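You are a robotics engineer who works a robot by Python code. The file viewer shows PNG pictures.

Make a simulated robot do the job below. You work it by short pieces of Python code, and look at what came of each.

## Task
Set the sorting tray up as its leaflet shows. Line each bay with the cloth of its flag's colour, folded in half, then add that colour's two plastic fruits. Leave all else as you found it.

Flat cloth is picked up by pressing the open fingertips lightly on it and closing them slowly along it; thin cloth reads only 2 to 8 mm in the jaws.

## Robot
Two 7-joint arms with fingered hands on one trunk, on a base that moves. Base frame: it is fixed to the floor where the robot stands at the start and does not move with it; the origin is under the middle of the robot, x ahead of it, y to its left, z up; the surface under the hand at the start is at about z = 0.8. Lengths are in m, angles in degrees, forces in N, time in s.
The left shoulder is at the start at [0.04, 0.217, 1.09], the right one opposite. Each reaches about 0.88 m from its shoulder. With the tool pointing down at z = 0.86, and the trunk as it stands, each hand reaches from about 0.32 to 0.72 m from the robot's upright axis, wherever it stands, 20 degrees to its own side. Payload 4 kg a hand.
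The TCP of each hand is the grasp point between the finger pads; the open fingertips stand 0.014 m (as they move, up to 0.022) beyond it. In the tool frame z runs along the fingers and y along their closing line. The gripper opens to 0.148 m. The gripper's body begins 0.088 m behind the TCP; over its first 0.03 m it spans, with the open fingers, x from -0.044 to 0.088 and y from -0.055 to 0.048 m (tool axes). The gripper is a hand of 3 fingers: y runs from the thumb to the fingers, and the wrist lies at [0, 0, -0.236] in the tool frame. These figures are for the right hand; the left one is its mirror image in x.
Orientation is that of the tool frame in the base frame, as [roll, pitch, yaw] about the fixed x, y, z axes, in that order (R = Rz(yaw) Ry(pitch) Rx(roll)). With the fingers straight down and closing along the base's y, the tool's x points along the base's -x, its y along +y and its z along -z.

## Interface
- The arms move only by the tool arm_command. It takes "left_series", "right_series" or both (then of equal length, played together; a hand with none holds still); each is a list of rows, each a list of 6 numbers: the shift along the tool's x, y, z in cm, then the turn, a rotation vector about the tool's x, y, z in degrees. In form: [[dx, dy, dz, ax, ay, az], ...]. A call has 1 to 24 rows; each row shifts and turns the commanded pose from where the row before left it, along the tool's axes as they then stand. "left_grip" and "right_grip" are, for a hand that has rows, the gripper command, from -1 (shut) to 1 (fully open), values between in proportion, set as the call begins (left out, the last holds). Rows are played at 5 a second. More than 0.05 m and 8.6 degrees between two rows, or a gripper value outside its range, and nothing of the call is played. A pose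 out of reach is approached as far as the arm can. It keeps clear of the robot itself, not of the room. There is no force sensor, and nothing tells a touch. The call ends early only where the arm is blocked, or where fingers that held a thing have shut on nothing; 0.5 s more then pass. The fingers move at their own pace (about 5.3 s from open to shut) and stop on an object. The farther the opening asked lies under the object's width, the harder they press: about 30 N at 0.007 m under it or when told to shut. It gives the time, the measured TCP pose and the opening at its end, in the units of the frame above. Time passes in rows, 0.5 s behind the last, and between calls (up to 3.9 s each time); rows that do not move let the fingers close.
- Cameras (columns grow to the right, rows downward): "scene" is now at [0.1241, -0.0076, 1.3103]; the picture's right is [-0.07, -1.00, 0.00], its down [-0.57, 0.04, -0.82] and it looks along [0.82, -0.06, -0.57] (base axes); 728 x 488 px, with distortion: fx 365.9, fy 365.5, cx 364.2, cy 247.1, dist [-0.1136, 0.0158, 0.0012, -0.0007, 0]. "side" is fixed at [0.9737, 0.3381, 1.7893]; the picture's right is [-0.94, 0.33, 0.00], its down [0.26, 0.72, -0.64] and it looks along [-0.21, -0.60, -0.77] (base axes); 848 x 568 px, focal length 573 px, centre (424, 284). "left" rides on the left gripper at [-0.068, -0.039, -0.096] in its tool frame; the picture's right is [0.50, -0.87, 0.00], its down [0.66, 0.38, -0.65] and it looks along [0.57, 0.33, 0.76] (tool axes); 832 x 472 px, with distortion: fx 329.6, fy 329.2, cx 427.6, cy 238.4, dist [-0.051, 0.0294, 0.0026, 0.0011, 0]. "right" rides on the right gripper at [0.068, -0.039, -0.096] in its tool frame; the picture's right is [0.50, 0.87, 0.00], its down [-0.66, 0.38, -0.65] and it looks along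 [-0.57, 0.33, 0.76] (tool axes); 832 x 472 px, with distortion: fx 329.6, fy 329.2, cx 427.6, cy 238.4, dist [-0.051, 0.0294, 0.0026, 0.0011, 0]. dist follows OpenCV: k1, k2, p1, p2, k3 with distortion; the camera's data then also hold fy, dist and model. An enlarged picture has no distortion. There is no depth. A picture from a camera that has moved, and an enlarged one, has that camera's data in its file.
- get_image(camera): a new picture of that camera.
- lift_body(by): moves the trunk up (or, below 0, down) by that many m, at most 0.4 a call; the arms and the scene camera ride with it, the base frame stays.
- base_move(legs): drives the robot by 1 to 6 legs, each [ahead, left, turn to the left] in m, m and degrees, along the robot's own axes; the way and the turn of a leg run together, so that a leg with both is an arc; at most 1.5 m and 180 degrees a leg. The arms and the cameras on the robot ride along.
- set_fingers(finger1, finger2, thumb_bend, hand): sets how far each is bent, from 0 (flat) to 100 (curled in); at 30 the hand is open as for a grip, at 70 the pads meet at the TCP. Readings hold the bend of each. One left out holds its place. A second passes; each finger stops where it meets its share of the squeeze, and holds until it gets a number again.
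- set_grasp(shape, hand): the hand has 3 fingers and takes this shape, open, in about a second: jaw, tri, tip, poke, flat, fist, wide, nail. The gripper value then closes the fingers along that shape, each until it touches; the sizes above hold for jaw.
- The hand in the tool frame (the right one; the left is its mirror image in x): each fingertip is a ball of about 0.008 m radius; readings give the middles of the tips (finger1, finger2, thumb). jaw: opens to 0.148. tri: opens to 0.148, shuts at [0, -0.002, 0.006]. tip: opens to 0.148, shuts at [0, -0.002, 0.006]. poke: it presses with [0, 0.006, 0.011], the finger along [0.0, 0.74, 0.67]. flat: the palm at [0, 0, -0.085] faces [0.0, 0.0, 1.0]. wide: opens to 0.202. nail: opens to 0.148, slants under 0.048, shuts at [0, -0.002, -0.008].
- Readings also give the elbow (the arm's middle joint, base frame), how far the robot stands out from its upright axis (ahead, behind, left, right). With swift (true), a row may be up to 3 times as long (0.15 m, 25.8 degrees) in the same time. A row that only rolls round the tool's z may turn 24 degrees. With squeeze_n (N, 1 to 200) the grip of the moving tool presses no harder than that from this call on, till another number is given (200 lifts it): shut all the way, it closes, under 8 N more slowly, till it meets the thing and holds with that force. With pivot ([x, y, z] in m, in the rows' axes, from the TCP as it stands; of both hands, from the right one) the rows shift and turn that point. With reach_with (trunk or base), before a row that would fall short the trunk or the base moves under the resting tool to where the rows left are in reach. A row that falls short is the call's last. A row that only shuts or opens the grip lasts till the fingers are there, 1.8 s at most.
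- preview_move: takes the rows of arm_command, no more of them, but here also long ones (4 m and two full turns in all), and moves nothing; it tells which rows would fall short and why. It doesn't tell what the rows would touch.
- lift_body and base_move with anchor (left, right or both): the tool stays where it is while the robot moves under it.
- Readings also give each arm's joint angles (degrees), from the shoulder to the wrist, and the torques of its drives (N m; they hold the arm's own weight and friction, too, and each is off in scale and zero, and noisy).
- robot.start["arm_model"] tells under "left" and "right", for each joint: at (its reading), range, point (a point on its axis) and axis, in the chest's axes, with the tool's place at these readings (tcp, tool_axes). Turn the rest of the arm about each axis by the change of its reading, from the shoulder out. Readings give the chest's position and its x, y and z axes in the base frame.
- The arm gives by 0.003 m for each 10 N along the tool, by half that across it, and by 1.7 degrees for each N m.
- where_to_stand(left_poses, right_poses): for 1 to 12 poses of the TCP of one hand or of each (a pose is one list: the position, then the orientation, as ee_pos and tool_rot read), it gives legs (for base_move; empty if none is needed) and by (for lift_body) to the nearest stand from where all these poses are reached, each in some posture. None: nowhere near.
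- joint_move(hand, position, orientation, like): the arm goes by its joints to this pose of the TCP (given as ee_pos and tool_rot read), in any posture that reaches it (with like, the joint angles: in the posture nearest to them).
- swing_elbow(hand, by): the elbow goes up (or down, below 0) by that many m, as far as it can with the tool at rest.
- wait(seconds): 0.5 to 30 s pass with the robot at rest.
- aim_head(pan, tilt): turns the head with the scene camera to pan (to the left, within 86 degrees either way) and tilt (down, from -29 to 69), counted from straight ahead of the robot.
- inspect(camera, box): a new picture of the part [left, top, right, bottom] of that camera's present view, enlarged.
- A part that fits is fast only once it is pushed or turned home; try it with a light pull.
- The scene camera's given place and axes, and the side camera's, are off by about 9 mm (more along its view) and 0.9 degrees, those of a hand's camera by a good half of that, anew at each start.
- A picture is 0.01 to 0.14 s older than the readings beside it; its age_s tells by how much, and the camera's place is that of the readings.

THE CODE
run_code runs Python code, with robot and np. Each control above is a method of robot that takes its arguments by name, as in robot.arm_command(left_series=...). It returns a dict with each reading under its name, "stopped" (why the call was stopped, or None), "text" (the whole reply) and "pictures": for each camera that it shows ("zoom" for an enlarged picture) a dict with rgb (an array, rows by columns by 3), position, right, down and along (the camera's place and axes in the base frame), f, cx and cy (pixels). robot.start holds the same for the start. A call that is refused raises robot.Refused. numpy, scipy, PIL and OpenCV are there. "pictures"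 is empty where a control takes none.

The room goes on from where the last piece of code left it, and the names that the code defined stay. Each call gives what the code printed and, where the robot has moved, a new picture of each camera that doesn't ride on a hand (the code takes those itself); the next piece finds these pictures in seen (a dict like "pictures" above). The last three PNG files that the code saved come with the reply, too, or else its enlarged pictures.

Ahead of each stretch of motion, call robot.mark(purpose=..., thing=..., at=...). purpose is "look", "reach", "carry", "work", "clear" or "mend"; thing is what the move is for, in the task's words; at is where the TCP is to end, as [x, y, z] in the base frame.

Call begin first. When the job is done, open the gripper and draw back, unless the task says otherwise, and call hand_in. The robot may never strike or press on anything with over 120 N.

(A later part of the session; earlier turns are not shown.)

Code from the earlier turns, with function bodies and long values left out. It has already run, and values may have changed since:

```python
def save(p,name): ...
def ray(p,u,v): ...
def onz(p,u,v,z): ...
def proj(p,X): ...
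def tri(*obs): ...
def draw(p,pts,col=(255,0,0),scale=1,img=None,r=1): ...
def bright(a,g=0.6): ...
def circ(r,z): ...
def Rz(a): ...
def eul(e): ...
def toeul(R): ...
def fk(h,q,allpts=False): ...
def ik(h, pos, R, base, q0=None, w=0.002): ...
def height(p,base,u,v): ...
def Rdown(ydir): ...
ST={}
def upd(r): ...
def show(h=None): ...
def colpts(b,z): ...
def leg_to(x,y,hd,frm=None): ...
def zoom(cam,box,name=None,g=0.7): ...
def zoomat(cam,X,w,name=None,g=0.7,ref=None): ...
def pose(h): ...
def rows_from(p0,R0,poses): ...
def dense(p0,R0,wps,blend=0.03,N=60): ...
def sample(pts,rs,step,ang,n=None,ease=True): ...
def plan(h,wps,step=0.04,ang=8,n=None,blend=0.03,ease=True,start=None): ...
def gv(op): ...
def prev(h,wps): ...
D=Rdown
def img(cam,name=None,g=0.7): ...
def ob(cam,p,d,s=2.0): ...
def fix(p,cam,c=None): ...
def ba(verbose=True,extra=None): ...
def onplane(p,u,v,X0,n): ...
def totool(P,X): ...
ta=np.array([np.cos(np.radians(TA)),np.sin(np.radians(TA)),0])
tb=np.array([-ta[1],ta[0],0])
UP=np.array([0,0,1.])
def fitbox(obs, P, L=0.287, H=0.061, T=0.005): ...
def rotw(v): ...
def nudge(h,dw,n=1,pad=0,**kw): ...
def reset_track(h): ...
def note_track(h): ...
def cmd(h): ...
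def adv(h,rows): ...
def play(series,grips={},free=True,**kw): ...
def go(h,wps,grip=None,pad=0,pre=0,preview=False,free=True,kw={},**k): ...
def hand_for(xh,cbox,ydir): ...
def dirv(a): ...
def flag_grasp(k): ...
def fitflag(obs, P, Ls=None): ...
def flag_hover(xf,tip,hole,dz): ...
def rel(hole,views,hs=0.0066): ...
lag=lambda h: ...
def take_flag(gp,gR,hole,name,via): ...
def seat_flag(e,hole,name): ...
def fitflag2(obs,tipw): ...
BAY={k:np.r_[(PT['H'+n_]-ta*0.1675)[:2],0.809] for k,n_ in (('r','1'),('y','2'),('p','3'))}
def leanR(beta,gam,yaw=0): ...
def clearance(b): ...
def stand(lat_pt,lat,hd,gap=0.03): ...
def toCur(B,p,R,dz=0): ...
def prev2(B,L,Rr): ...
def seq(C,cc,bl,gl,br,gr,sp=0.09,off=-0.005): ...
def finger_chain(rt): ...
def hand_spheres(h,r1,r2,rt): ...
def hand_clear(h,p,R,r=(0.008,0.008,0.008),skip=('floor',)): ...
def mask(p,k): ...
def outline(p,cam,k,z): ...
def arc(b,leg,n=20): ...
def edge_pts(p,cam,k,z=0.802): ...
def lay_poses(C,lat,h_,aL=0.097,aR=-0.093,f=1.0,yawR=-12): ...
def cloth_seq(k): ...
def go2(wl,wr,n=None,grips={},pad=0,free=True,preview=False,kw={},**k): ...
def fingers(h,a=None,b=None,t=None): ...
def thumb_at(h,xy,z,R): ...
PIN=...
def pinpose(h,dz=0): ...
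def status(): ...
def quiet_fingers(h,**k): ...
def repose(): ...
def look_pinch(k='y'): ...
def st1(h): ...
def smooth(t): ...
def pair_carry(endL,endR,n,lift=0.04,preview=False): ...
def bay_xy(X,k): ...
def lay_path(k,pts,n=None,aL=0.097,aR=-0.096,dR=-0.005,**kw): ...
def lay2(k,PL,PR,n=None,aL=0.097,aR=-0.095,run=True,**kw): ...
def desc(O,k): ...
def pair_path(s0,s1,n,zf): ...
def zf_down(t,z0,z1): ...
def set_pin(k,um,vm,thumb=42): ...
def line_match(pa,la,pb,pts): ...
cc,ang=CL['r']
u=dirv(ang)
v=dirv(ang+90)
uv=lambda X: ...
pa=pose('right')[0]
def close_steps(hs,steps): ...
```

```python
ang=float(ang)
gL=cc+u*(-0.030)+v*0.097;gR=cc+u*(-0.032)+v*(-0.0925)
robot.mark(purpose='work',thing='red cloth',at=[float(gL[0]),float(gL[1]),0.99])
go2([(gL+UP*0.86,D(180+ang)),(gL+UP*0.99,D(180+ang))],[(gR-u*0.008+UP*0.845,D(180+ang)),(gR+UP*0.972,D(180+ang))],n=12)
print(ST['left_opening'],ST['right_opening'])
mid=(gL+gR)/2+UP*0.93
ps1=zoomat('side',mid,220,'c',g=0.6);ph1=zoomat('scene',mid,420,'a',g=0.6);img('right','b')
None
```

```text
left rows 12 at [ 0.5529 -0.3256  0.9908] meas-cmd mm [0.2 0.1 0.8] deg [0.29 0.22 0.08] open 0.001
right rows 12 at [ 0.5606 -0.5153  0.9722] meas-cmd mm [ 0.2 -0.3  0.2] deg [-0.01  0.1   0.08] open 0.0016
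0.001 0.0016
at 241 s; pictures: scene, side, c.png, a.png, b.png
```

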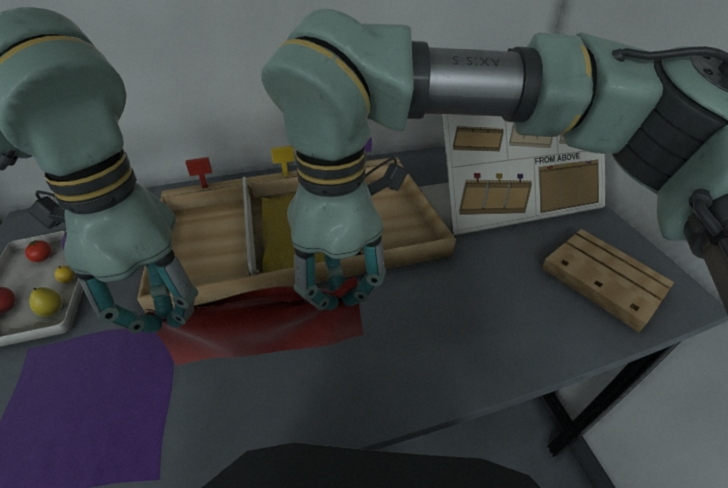

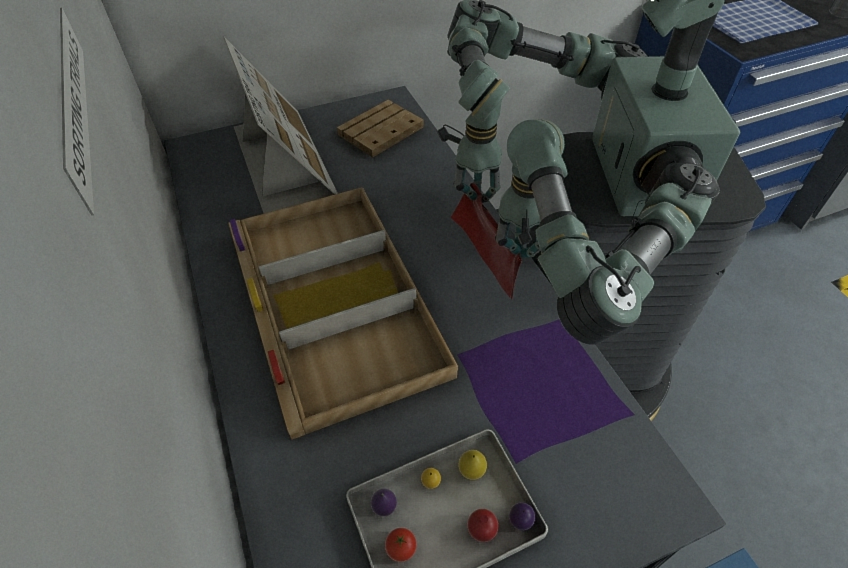

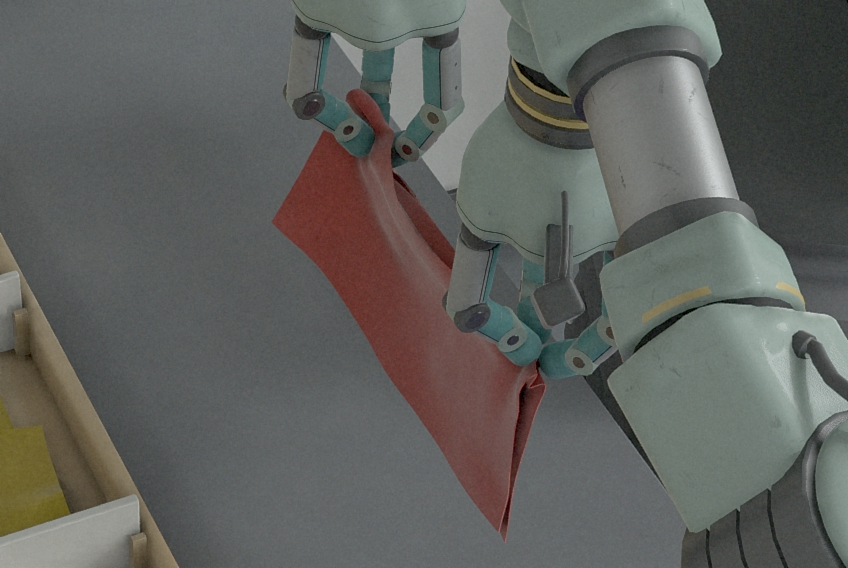

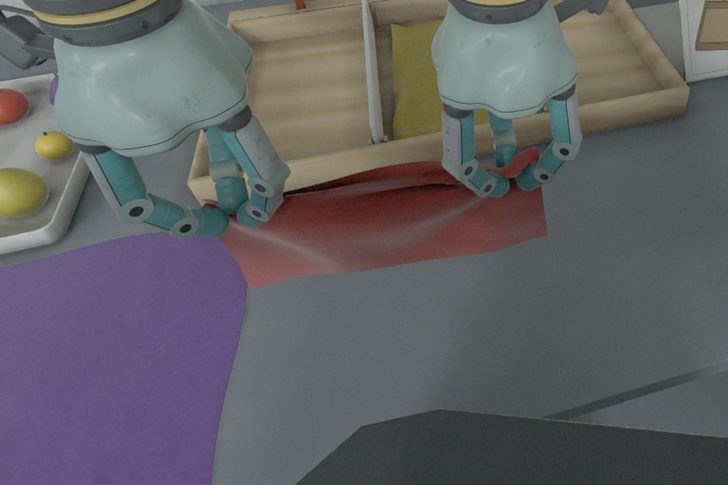

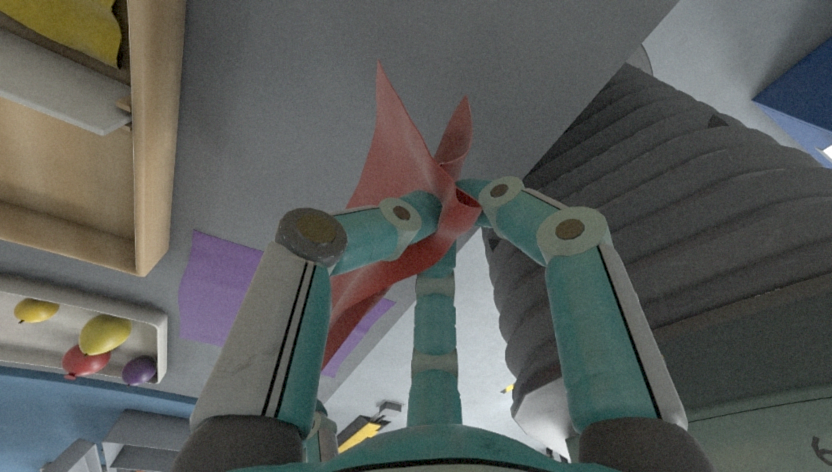

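```python
prr=img('right');pll=img('left','a');zoom('left',[360,110,540,270],'b',g=0.5)
qr,qs,qh,ql=fix(prr,'right'),fix(ps1,'side'),fix(ph1,'scene'),fix(pll,'left')
for nm,obs in (('far-right',[(qr,380,58),(qs,273,222)]),('near-right',[(qr,467,95),(qh,548,236)]),('near-left',[(qs,505,543),(qh,249,289)])):
    X,e=tri(*obs);print(nm,uv(X),e)
print(uv(pose('left')[0]),uv(pose('right')[0]),ST['left_fingertips'])
Br=stand(BAY['r'],0.05,-17);print(Br,leg_to(*Br),min(clearance(b) for b in arc(ST['robot x, y, heading'],leg_to(*Br))))
```

```text
far-right [ 0.0108 -0.1177  0.8992] [0.0007, 0.0007]
near-right [-0.0404 -0.1215  0.8828] [0.0012, 0.0012]
near-left [-0.0165  0.1268  0.8697] [0.001, 0.001]
[-0.0298  0.0971  0.9908] [-0.0318 -0.0928  0.9722] [[-0.01, 0.0077, 0.0055], [0.0107, 0.0088, 0.0072], [0.0, -0.0027, 0.0027]]
(0.15182075210520507, -0.276369493672282, -17) [-0.06204276292139576, 0.17048698836652018, 0.6999999999999993] 0.029999999982631028
at 241 s; pictures: a.png, b.png
```

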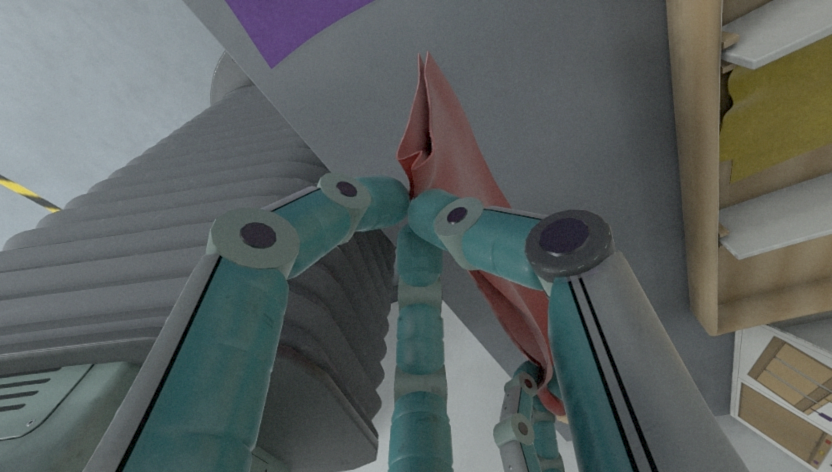

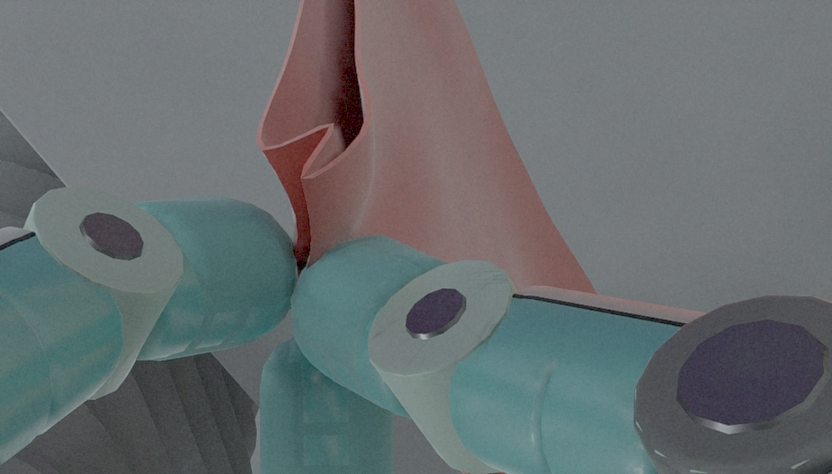

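```python
robot.mark(purpose='carry',thing='red cloth',at=[float(x) for x in BAY['r']+ta*0.097+UP*0.035])
r=upd(robot.base_move(legs=[leg_to(*Br)]));reset_track('left');reset_track('right')
show();print(clearance(ST['robot x, y, heading']))
img('left','a')
def lay_end(k,latL,hL,latR,hR,aL=0.097,aR=-0.093):
    return lay_poses(BAY[k],latL,hL,aL,aR)[0],lay_poses(BAY[k],latR,hR,aL,aR)[1]
pair_carry(*lay_end('r',-0.03,0.20,-0.03,0.182,0.097,-0.091),22,preview=True)
```

```text
t 243.3
robot x, y, heading [0.1505, -0.2798, -17.2]
chest position [0.157, -0.278, 1.0888]
left_ee_pos [0.5424, -0.1414, 0.9912]
left_tool_rot [-179.9, 0.1, -86.3]
left_opening 0.001
left_joint angles [100.1, 55.1, -69.9, 133.1, -116.3, 135.0, 52.7]
left_elbow [0.553, 0.123, 1.14]
right_ee_pos [0.5526, -0.3308, 0.9727]
right_tool_rot [180.0, 0.1, -86.3]
right_opening 0.0016
right_joint angles [107.5, 4.4, -88.2, 99.1, -107.9, 109.7, 39.0]
right_elbow [0.462, -0.596, 1.201]
0.031530933456054504
max step 2.732413882860655 5.884930917301601
every row is in reach
left fingertips at the last pose, as now bent (base frame): [[0.988, -0.305, 1.008], [0.971, -0.306, 0.996], [0.978, -0.316, 1.007]]
right fingertips at the last pose, as now bent (base frame): [[0.781, -0.313, 0.981], [0.8, -0.316, 0.989], [0.788, -0.327, 0.988]]
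at 243 s; pictures: scene, side, a.png
```

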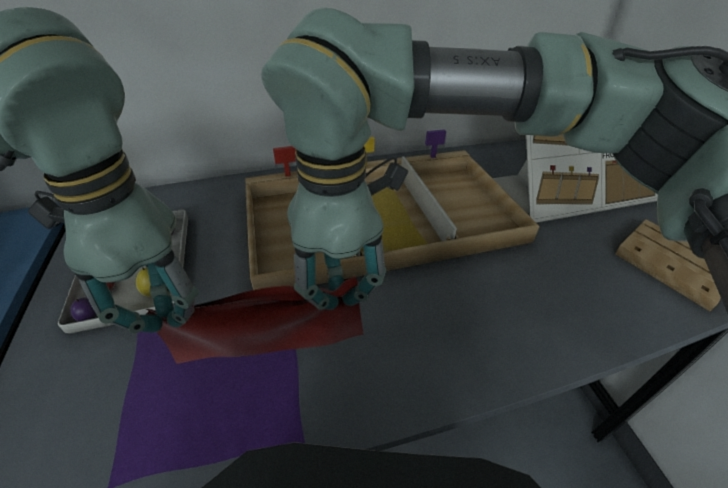

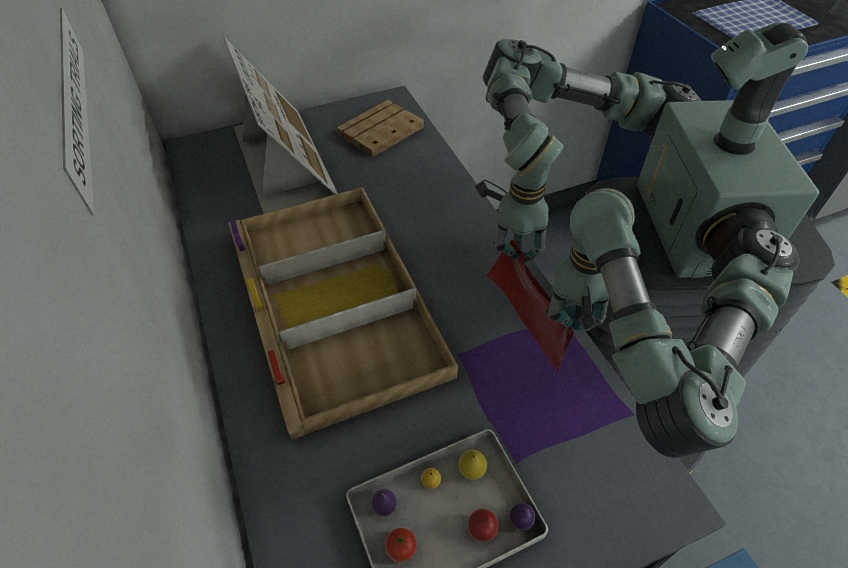

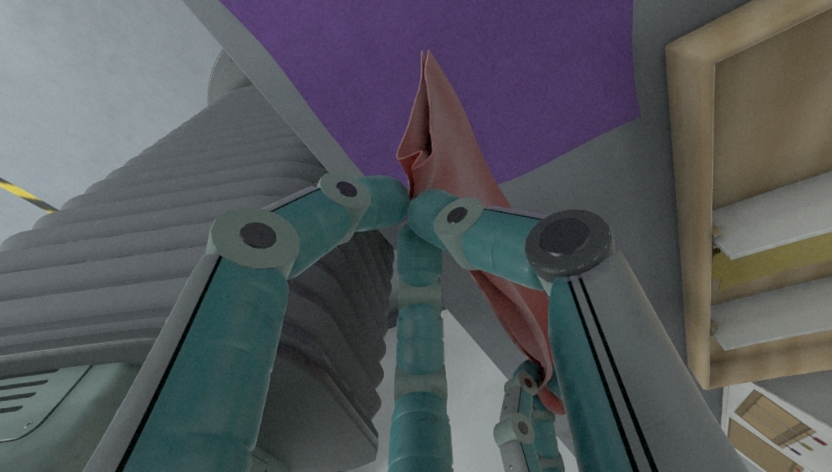

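```python
pair_carry(*lay_end('r',-0.025,0.195,-0.025,0.178,0.095,-0.091),24)
print(ST['left_opening'],ST['right_opening'])
pll=img('left','a');prr=img('right','b');ps1=zoomat('side',BAY['r']+UP*0.09,260,'c',g=0.6);ph1=img('scene')
```

```text
max step 2.483657251577861 5.3959591971203995
left rows 24 at [ 0.9737 -0.3072  1.0039] meas-cmd mm [ 0.4  0.7 -0.1] deg [-0.24 -0.22  0.23] open 0.0006
right rows 24 at [ 0.7883 -0.3182  0.9869] meas-cmd mm [ 0.7  0.4 -0.1] deg [-0.   -0.24  0.31] open 0.0014
0.0006 0.0014
at 249 s; pictures: scene, side, a.png, b.png, c.png
```

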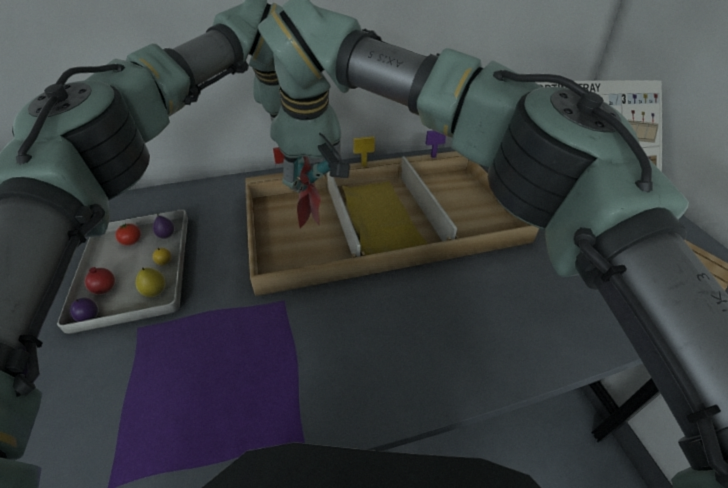

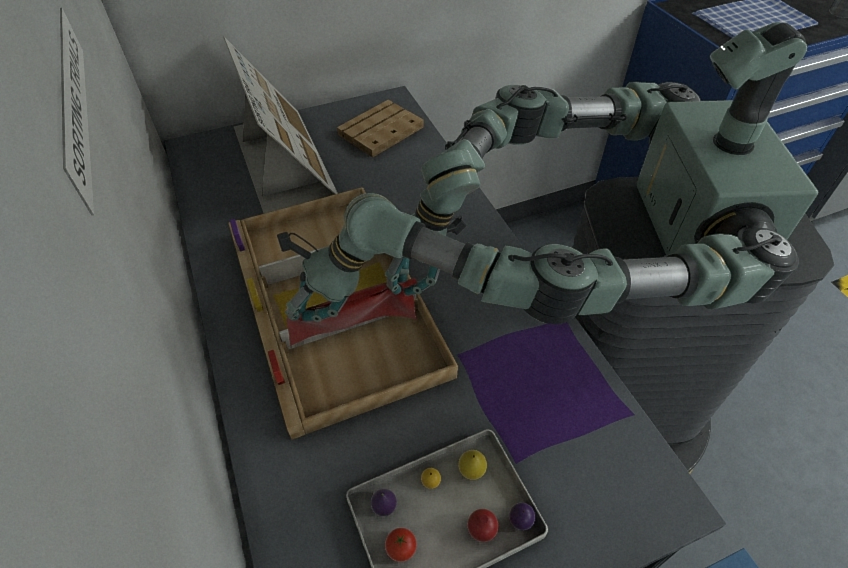

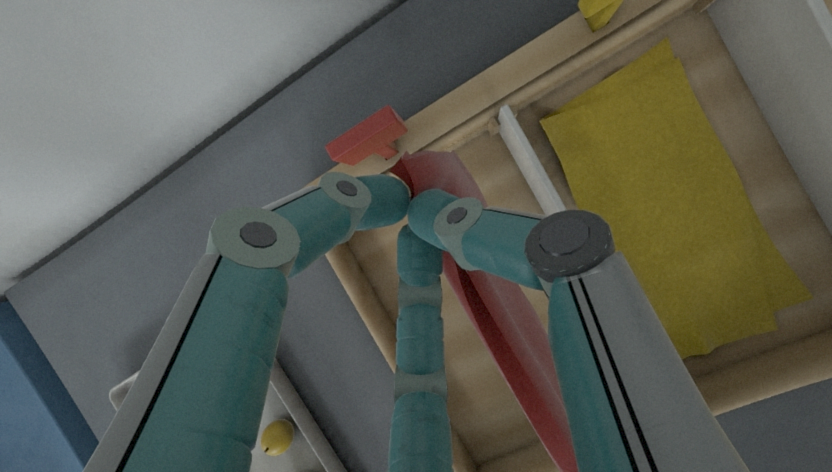

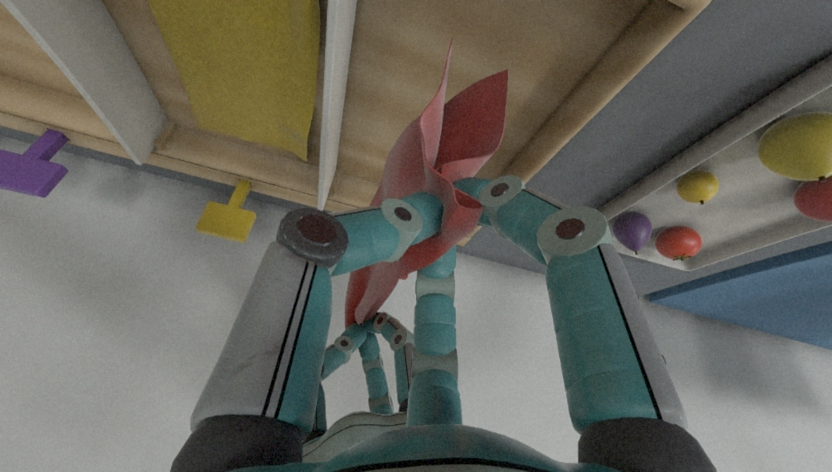

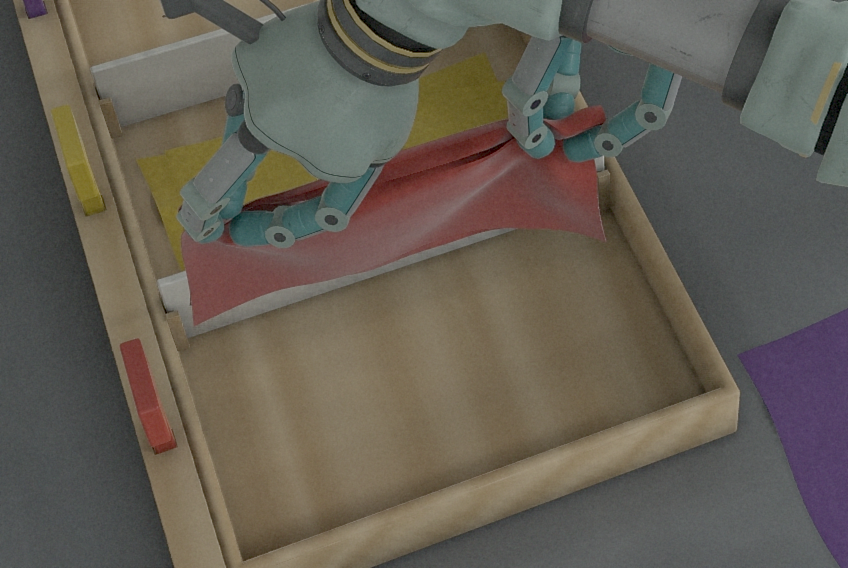

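```python
ph1=zoom('scene',[270,150,370,235],'a',g=0.5)
qr,qs,qh,ql=fix(prr,'right'),fix(ps1,'side'),fix(ph1,'scene'),fix(pll,'left')
X,e=tri((qr,508,70),(qs,605,240));print('near bottom',bay_xy(X,'r'),e)
for z in (0.88,0.885,0.89,0.90): print(z,'far corner',bay_xy(onz(qs,194,326,z),'r'),proj(ql,onz(qs,194,326,z)),proj(qr,onz(qs,194,326,z)),'near top',bay_xy(onz(qr,452,37,z+0.01),'r'))
print(bay_xy(pose('left')[0],'r'),bay_xy(pose('right')[0],'r'))
zoom('right',[300,10,560,360],'b',g=0.5);zoom('left',[360,110,540,270],'c',g=0.5);
```

```text
near bottom [-0.107  0.     0.09 ] [0.0002, 0.0002]
0.88 far corner [ 0.132 -0.047  0.071] [[453.2012 151.4131]] [[360.0853 226.2613]] near top [-0.107 -0.03   0.081]
0.885 far corner [ 0.132 -0.044  0.076] [[448.176 153.08 ]] [[362.3344 230.9817]] near top [-0.11  -0.031  0.086]
0.89 far corner [ 0.132 -0.04   0.081] [[442.9584 154.8133]] [[364.6059 235.7459]] near top [-0.112 -0.032  0.091]
0.9 far corner [ 0.132 -0.033  0.091] [[431.9018 158.4947]] [[369.2168 245.4067]] near top [-0.118 -0.033  0.101]
[ 0.095 -0.024  0.195] [-0.09  -0.025  0.178]
at 249 s; pictures: a.png, b.png, c.png
```

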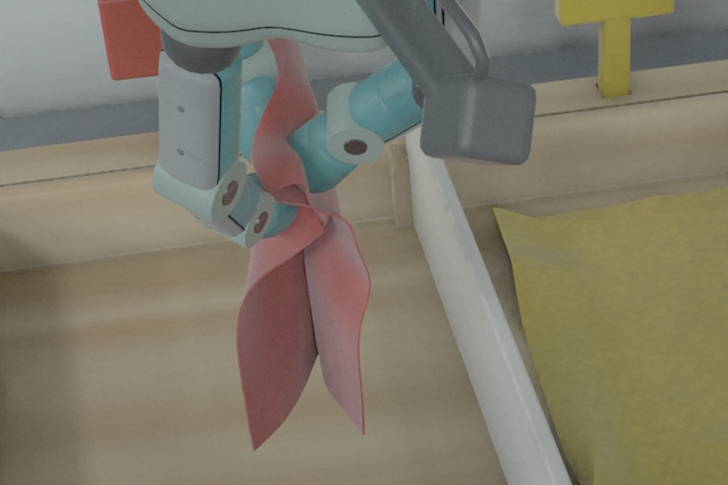

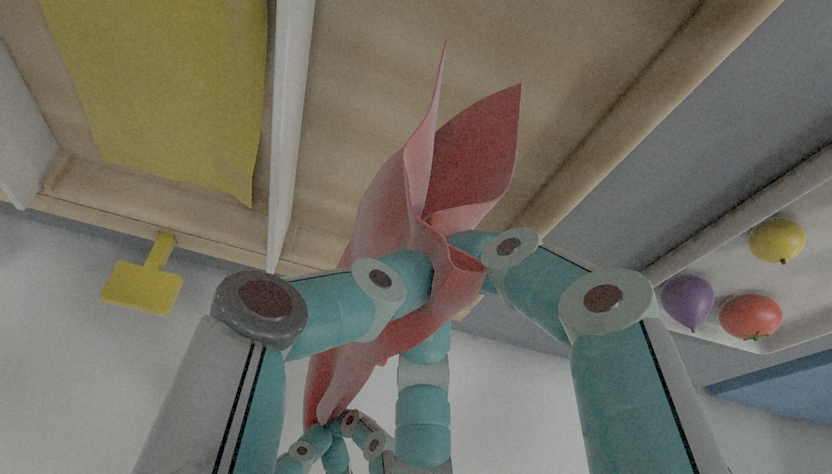

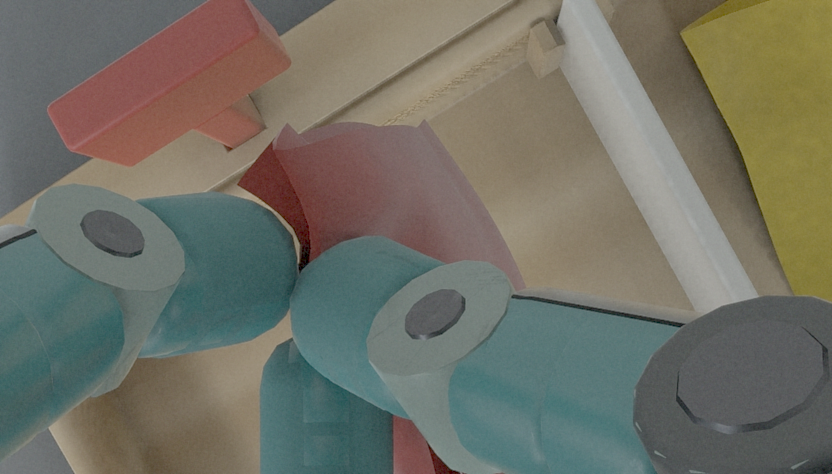

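```python
lay2('r',[(-0.028,0.160),(-0.032,0.126),(-0.025,0.110),(-0.014,0.096)],[(-0.050,0.132),(-0.074,0.091),(-0.052,0.086),(-0.034,0.078)],aL=0.087,aR=-0.097)
print(ST['left_opening'],ST['right_opening'])
pll=img('left','a');prr=img('right','b');ps1=zoomat('side',BAY['r']+UP*0.04,240,'c',g=0.6)
```

```text
('flag0', 73, 140) ('d1', 64, 115)
('flag0', 56, 106) ('d1', 17, 74)
('flag0', 50, 90) ('d1', 22, 69)
('flag0', 47, 76) ('d1', 26, 61)
left rows 13 at [ 0.9646 -0.2972  0.9047] meas-cmd mm [-0.1  0.2 -0.3] deg [ 0.08 -0.1  -0.05] open 0.0006
right rows 13 at [ 0.7823 -0.328   0.8864] meas-cmd mm [ 0.2 -0.  -0.6] deg [-0.07 -0.03 -0.12] open 0.0014
0.0006 0.0014
at 253 s; pictures: scene, side, a.png, b.png, c.png
```

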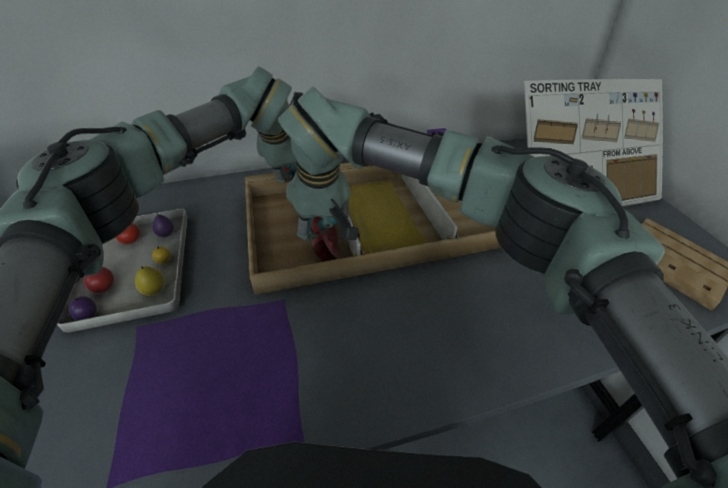

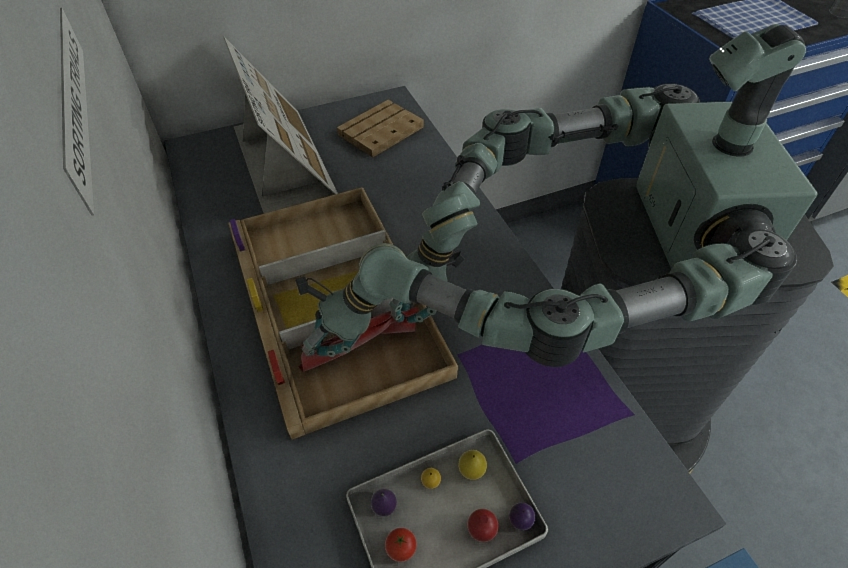

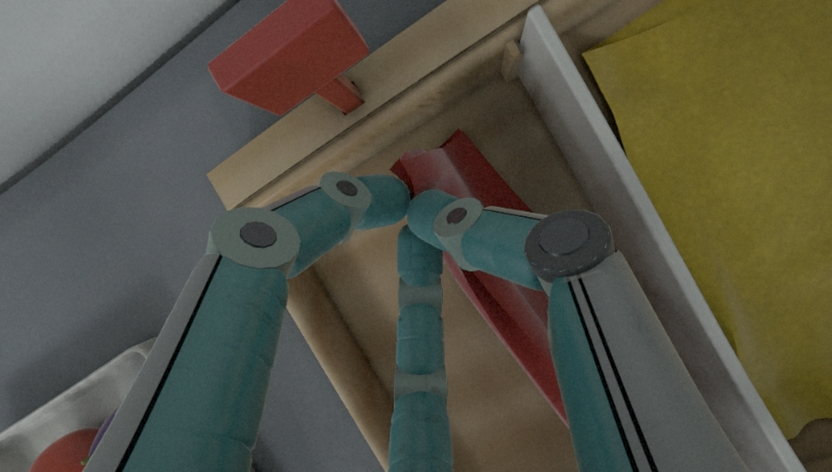

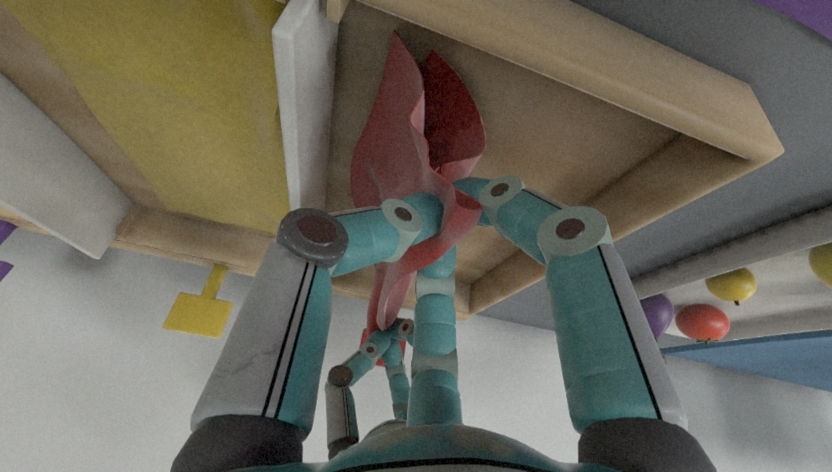

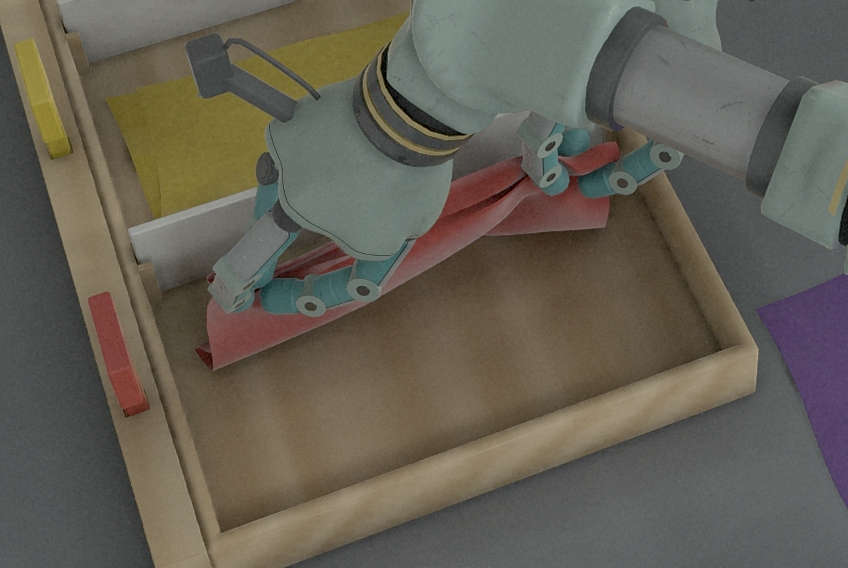

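```python
qr,qs,ql=fix(prr,'right'),fix(ps1,'side'),fix(pll,'left')
print('far top',bay_xy(onz(ql,460,128,0.812),'r'),'far (side)',bay_xy(onz(qs,197,349,0.811),'r'))
print('near top',bay_xy(onz(qr,396,30,0.812),'r'),'near bottom',bay_xy(onz(qr,432,49,0.811),'r'))
zoom('left',[370,100,520,220],'a',g=0.5);zoom('right',[320,10,520,240],'b',g=0.5);
```

```text
far top [ 0.128 -0.047  0.003] far (side) [ 0.128 -0.045  0.002]
near top [-0.121 -0.066  0.003] near bottom [-0.118 -0.049  0.002]
at 253 s; pictures: a.png, b.png
```

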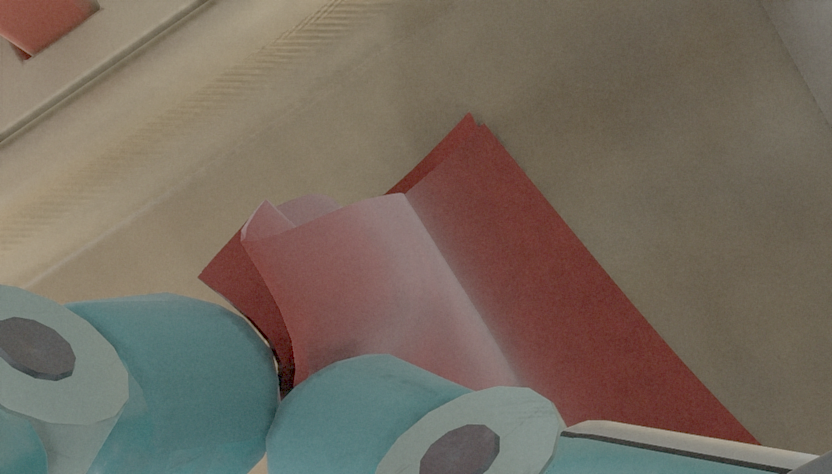

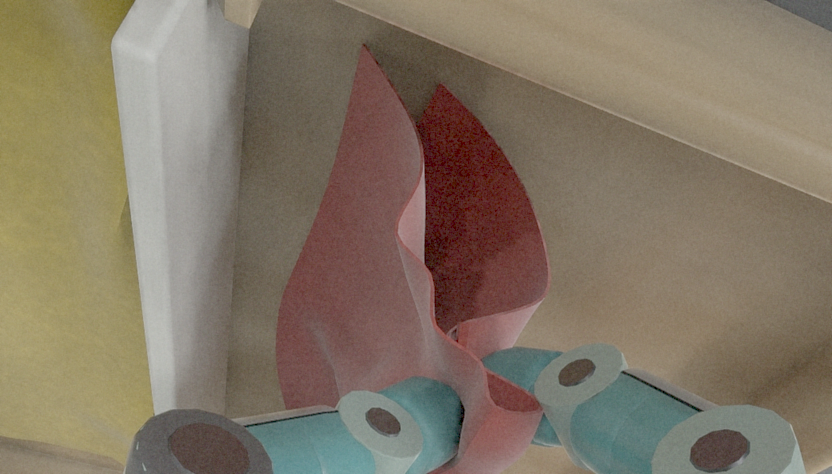

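```python
PL=[(0.010,0.076),(0.030,0.056),(0.043,0.040),(0.048,0.033)];PR=[(-0.010,0.063),(0.008,0.049),(0.020,0.039),(0.027,0.033)]
ok=True
for (l,h_),(l2,h2) in zip(PL,PR):
    a,b=lay_end('r',l,h_,l2,h2,0.087,-0.097);ca,cb=hand_clear('left',*a,(0.012,)*3),hand_clear('right',*b,(0.012,)*3);print(ca,cb);ok&=min(ca[1],ca[2],cb[1],cb[2])>=4
if ok:
    lay2('r',PL,PR,aL=0.087,aR=-0.097)
    print(ST['left_opening'],ST['right_opening'])
    pll=img('left','a');prr=img('right','b');ps1=zoomat('side',BAY['r']+UP*0.04,240,'c',g=0.6)
```

```text
('flag0', 46, 56) ('near', 23, 46)
('left', 29, 36) ('near', 14, 32)
('left', 9, 20) ('near', 7, 22)
('left', 2, 13) ('near', 3, 16)
at 253 s; pictures: none, as the robot has not moved
```

```python
PL=[(0.010,0.076),(0.030,0.056),(0.041,0.042),(0.044,0.036)];PR=[(-0.010,0.063),(0.008,0.049),(0.020,0.040),(0.027,0.035)]
ok=True
for (l,h_),(l2,h2) in zip(PL,PR):
    a,b=lay_end('r',l,h_,l2,h2,0.089,-0.094);ca,cb=hand_clear('left',*a,(0.012,)*3),hand_clear('right',*b,(0.012,)*3);print(ca,cb,hand_clear('left',*a,(0.023,0.023,0.014)),hand_clear('right',*b,(0.019,0.023,0.014)));ok&=min(ca[1],ca[2],cb[1],cb[2])>=4
if ok:
    lay2('r',PL,PR,aL=0.089,aR=-0.094)
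    print(ST['left_opening'],ST['right_opening'])
    pll=img('left','a');prr=img('right','b');ps1=zoomat('side',BAY['r']+UP*0.04,240,'c',g=0.6)
```

```text
('flag0', 44, 56) ('near', 25, 46) ('flag0', 37, 50) ('near', 21, 44)
('left', 29, 36) ('near', 16, 32) ('left', 24, 30) ('near', 12, 30)
('left', 12, 22) ('near', 10, 23) ('left', 7, 16) ('near', 6, 21)
('left', 7, 16) ('near', 7, 18) ('left', 2, 10) ('near', 3, 16)
('flag0', 44, 56) ('near', 25, 46)
('left', 29, 36) ('near', 16, 32)
('left', 12, 22) ('near', 10, 23)
('left', 7, 16) ('near', 7, 18)
left rows 9 at [ 0.9631 -0.2399  0.8449] meas-cmd mm [-0.2 -0.5 -0.1] deg [ 0.  -0.1 -0.1] open 0.0006
right rows 9 at [ 0.7815 -0.2673  0.8442] meas-cmd mm [-0.1 -0.4  0.2] deg [-0.08 -0.13 -0.12] open 0.0014
0.0006 0.0014
at 256 s; pictures: scene, side, a.png, b.png, c.png
```

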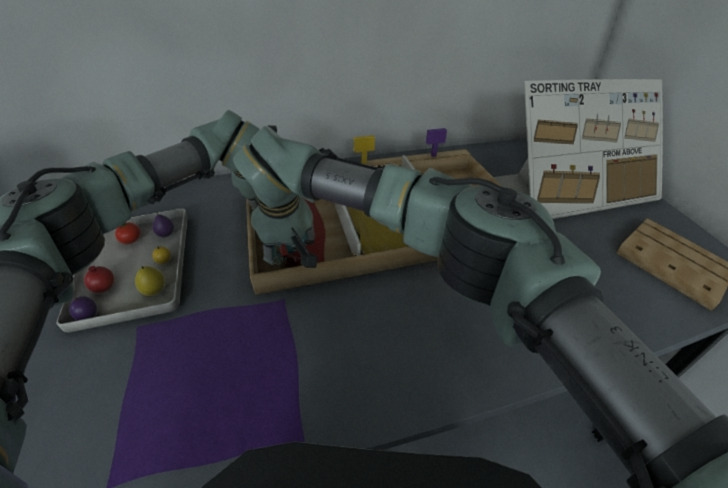

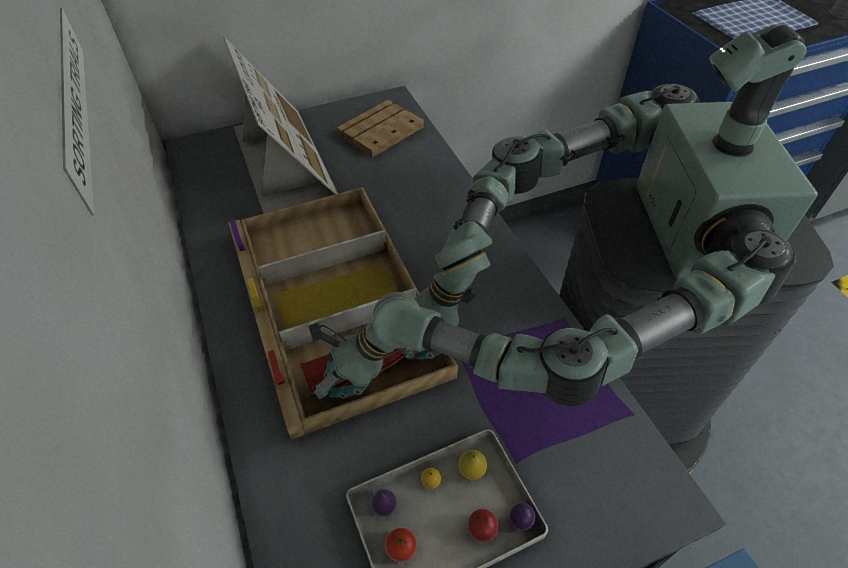

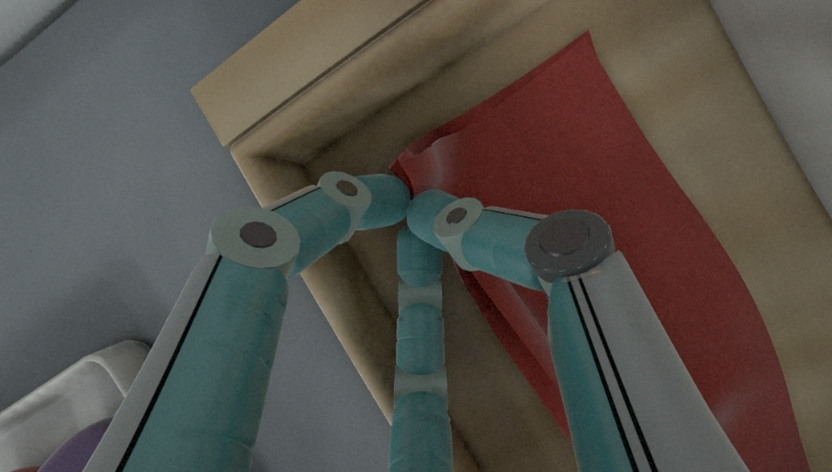

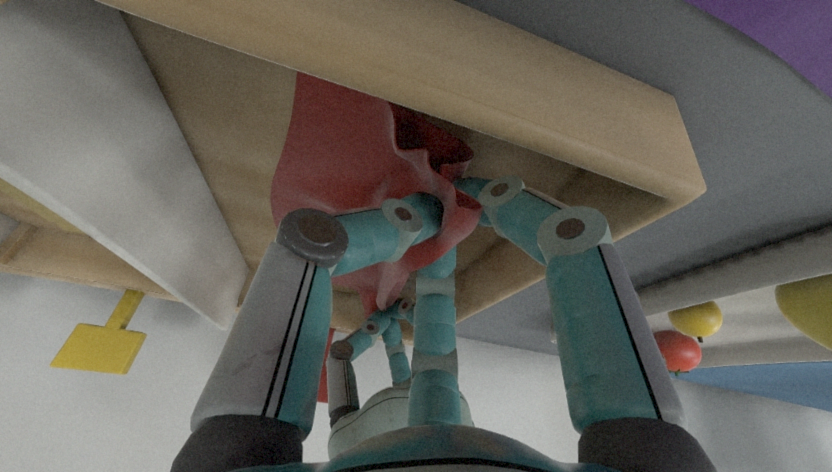

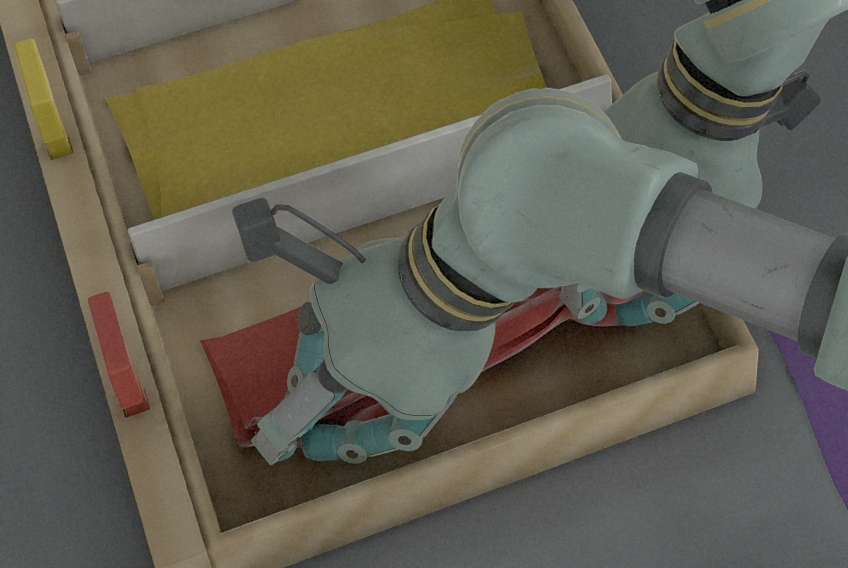

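```python
lay2('r',[(0.044,0.036)],[(0.035,0.036)],aL=0.089,aR=-0.094)
robot.mark(purpose='clear',thing='red cloth',at=[float(x) for x in BAY['r']+ta*0.089+tb*0.05+UP*0.105])
fingers('left',64,64,66);fingers('right',64,62,67)
lay2('r',[(0.048,0.048),(0.054,0.070),(0.054,0.105)],[(0.045,0.046),(0.058,0.064),(0.058,0.105)],aL=0.089,aR=-0.094,step=0.015)
pll=img('left','a');prr=img('right','b');ps1=zoomat('side',BAY['r']+UP*0.04,240,'c',g=0.6)
```

```text
('left', 7, 16) ('near', 7, 19)
left rows 1 at [ 0.963  -0.2395  0.8447] meas-cmd mm [-0.3 -0.1 -0.3] deg [ 0.  -0.1 -0.1] open 0.0006
right rows 1 at [ 0.7812 -0.2583  0.8452] meas-cmd mm [0.1 0.6 0.2] deg [-0.07 -0.03 -0.12] open 0.0014
left t 257.4 [64.0, 64.0, 66.0] [[-0.0158, 0.0102, 0.0065], [0.0171, 0.0096, 0.0068], [-0.0008, -0.0157, 0.0069]] 0.015
right t 258.3 [64.0, 62.0, 66.0] [[0.0167, 0.01, 0.0058], [-0.0204, 0.0118, 0.006], [0.0002, -0.014, 0.0059]] 0.0139
('left', 10, 28) ('near', 14, 29)
('left', 20, 50) ('left', 18, 47)
('left', 51, 85) ('left', 55, 88)
left rows 6 at [ 0.9627 -0.2297  0.9143] meas-cmd mm [-0.1 -0.3  0.3] deg [ 0.  -0.1 -0.1] open 0.015
right rows 6 at [ 0.78   -0.236   0.9138] meas-cmd mm [ 0.2 -0.1 -0.2] deg [-0.07 -0.03 -0.12] open 0.0139
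at 261 s; pictures: scene, side, a.png, b.png, c.png
```

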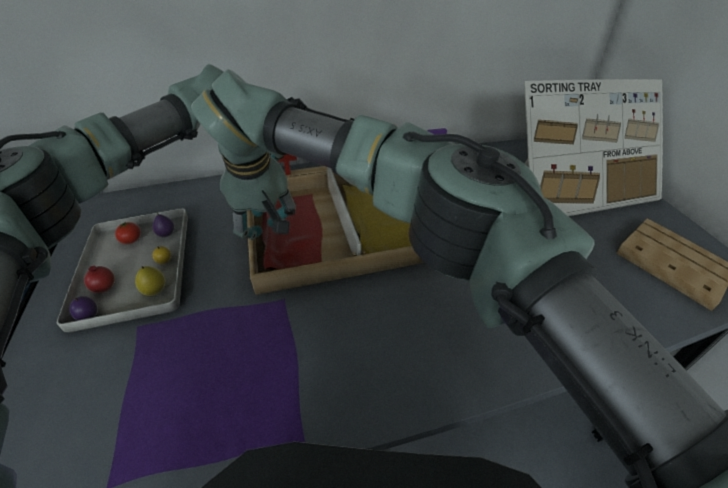

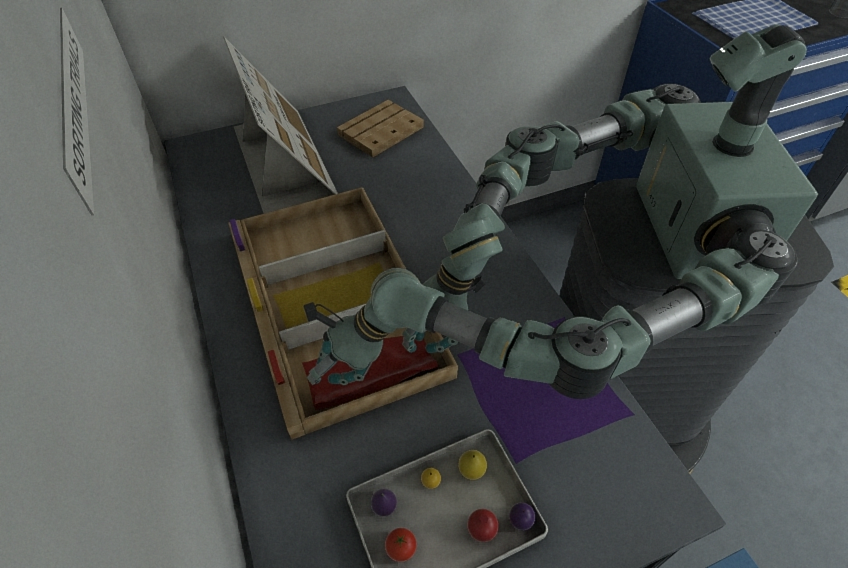

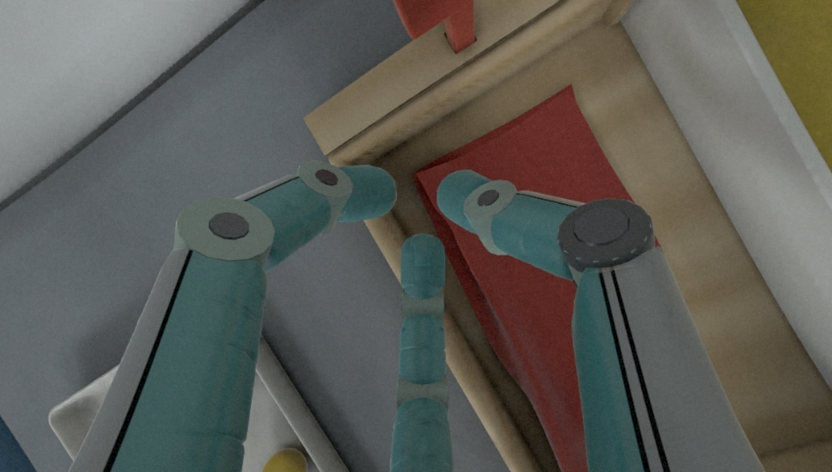

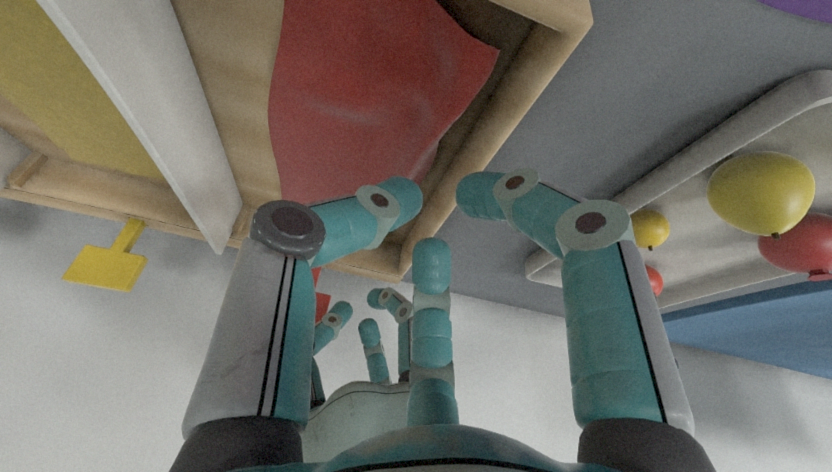

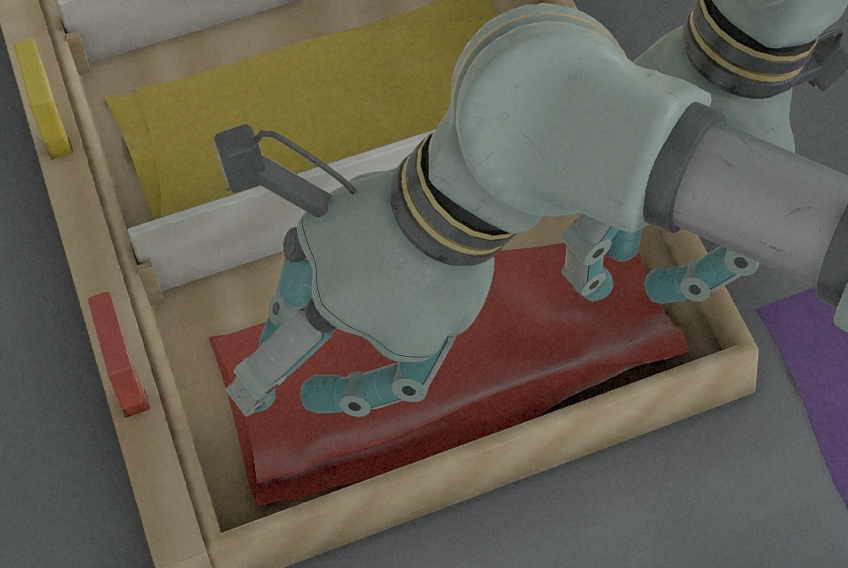

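```python
pa=zoom('left',[380,60,640,260],'a',g=0.45);pb=zoom('right',[260,0,560,200],'b',g=0.45);pc=zoomat('side',BAY['r']+tb*0.04,170,'c',g=0.45)
```

```text
at 261 s; pictures: a.png, b.png, c.png
```

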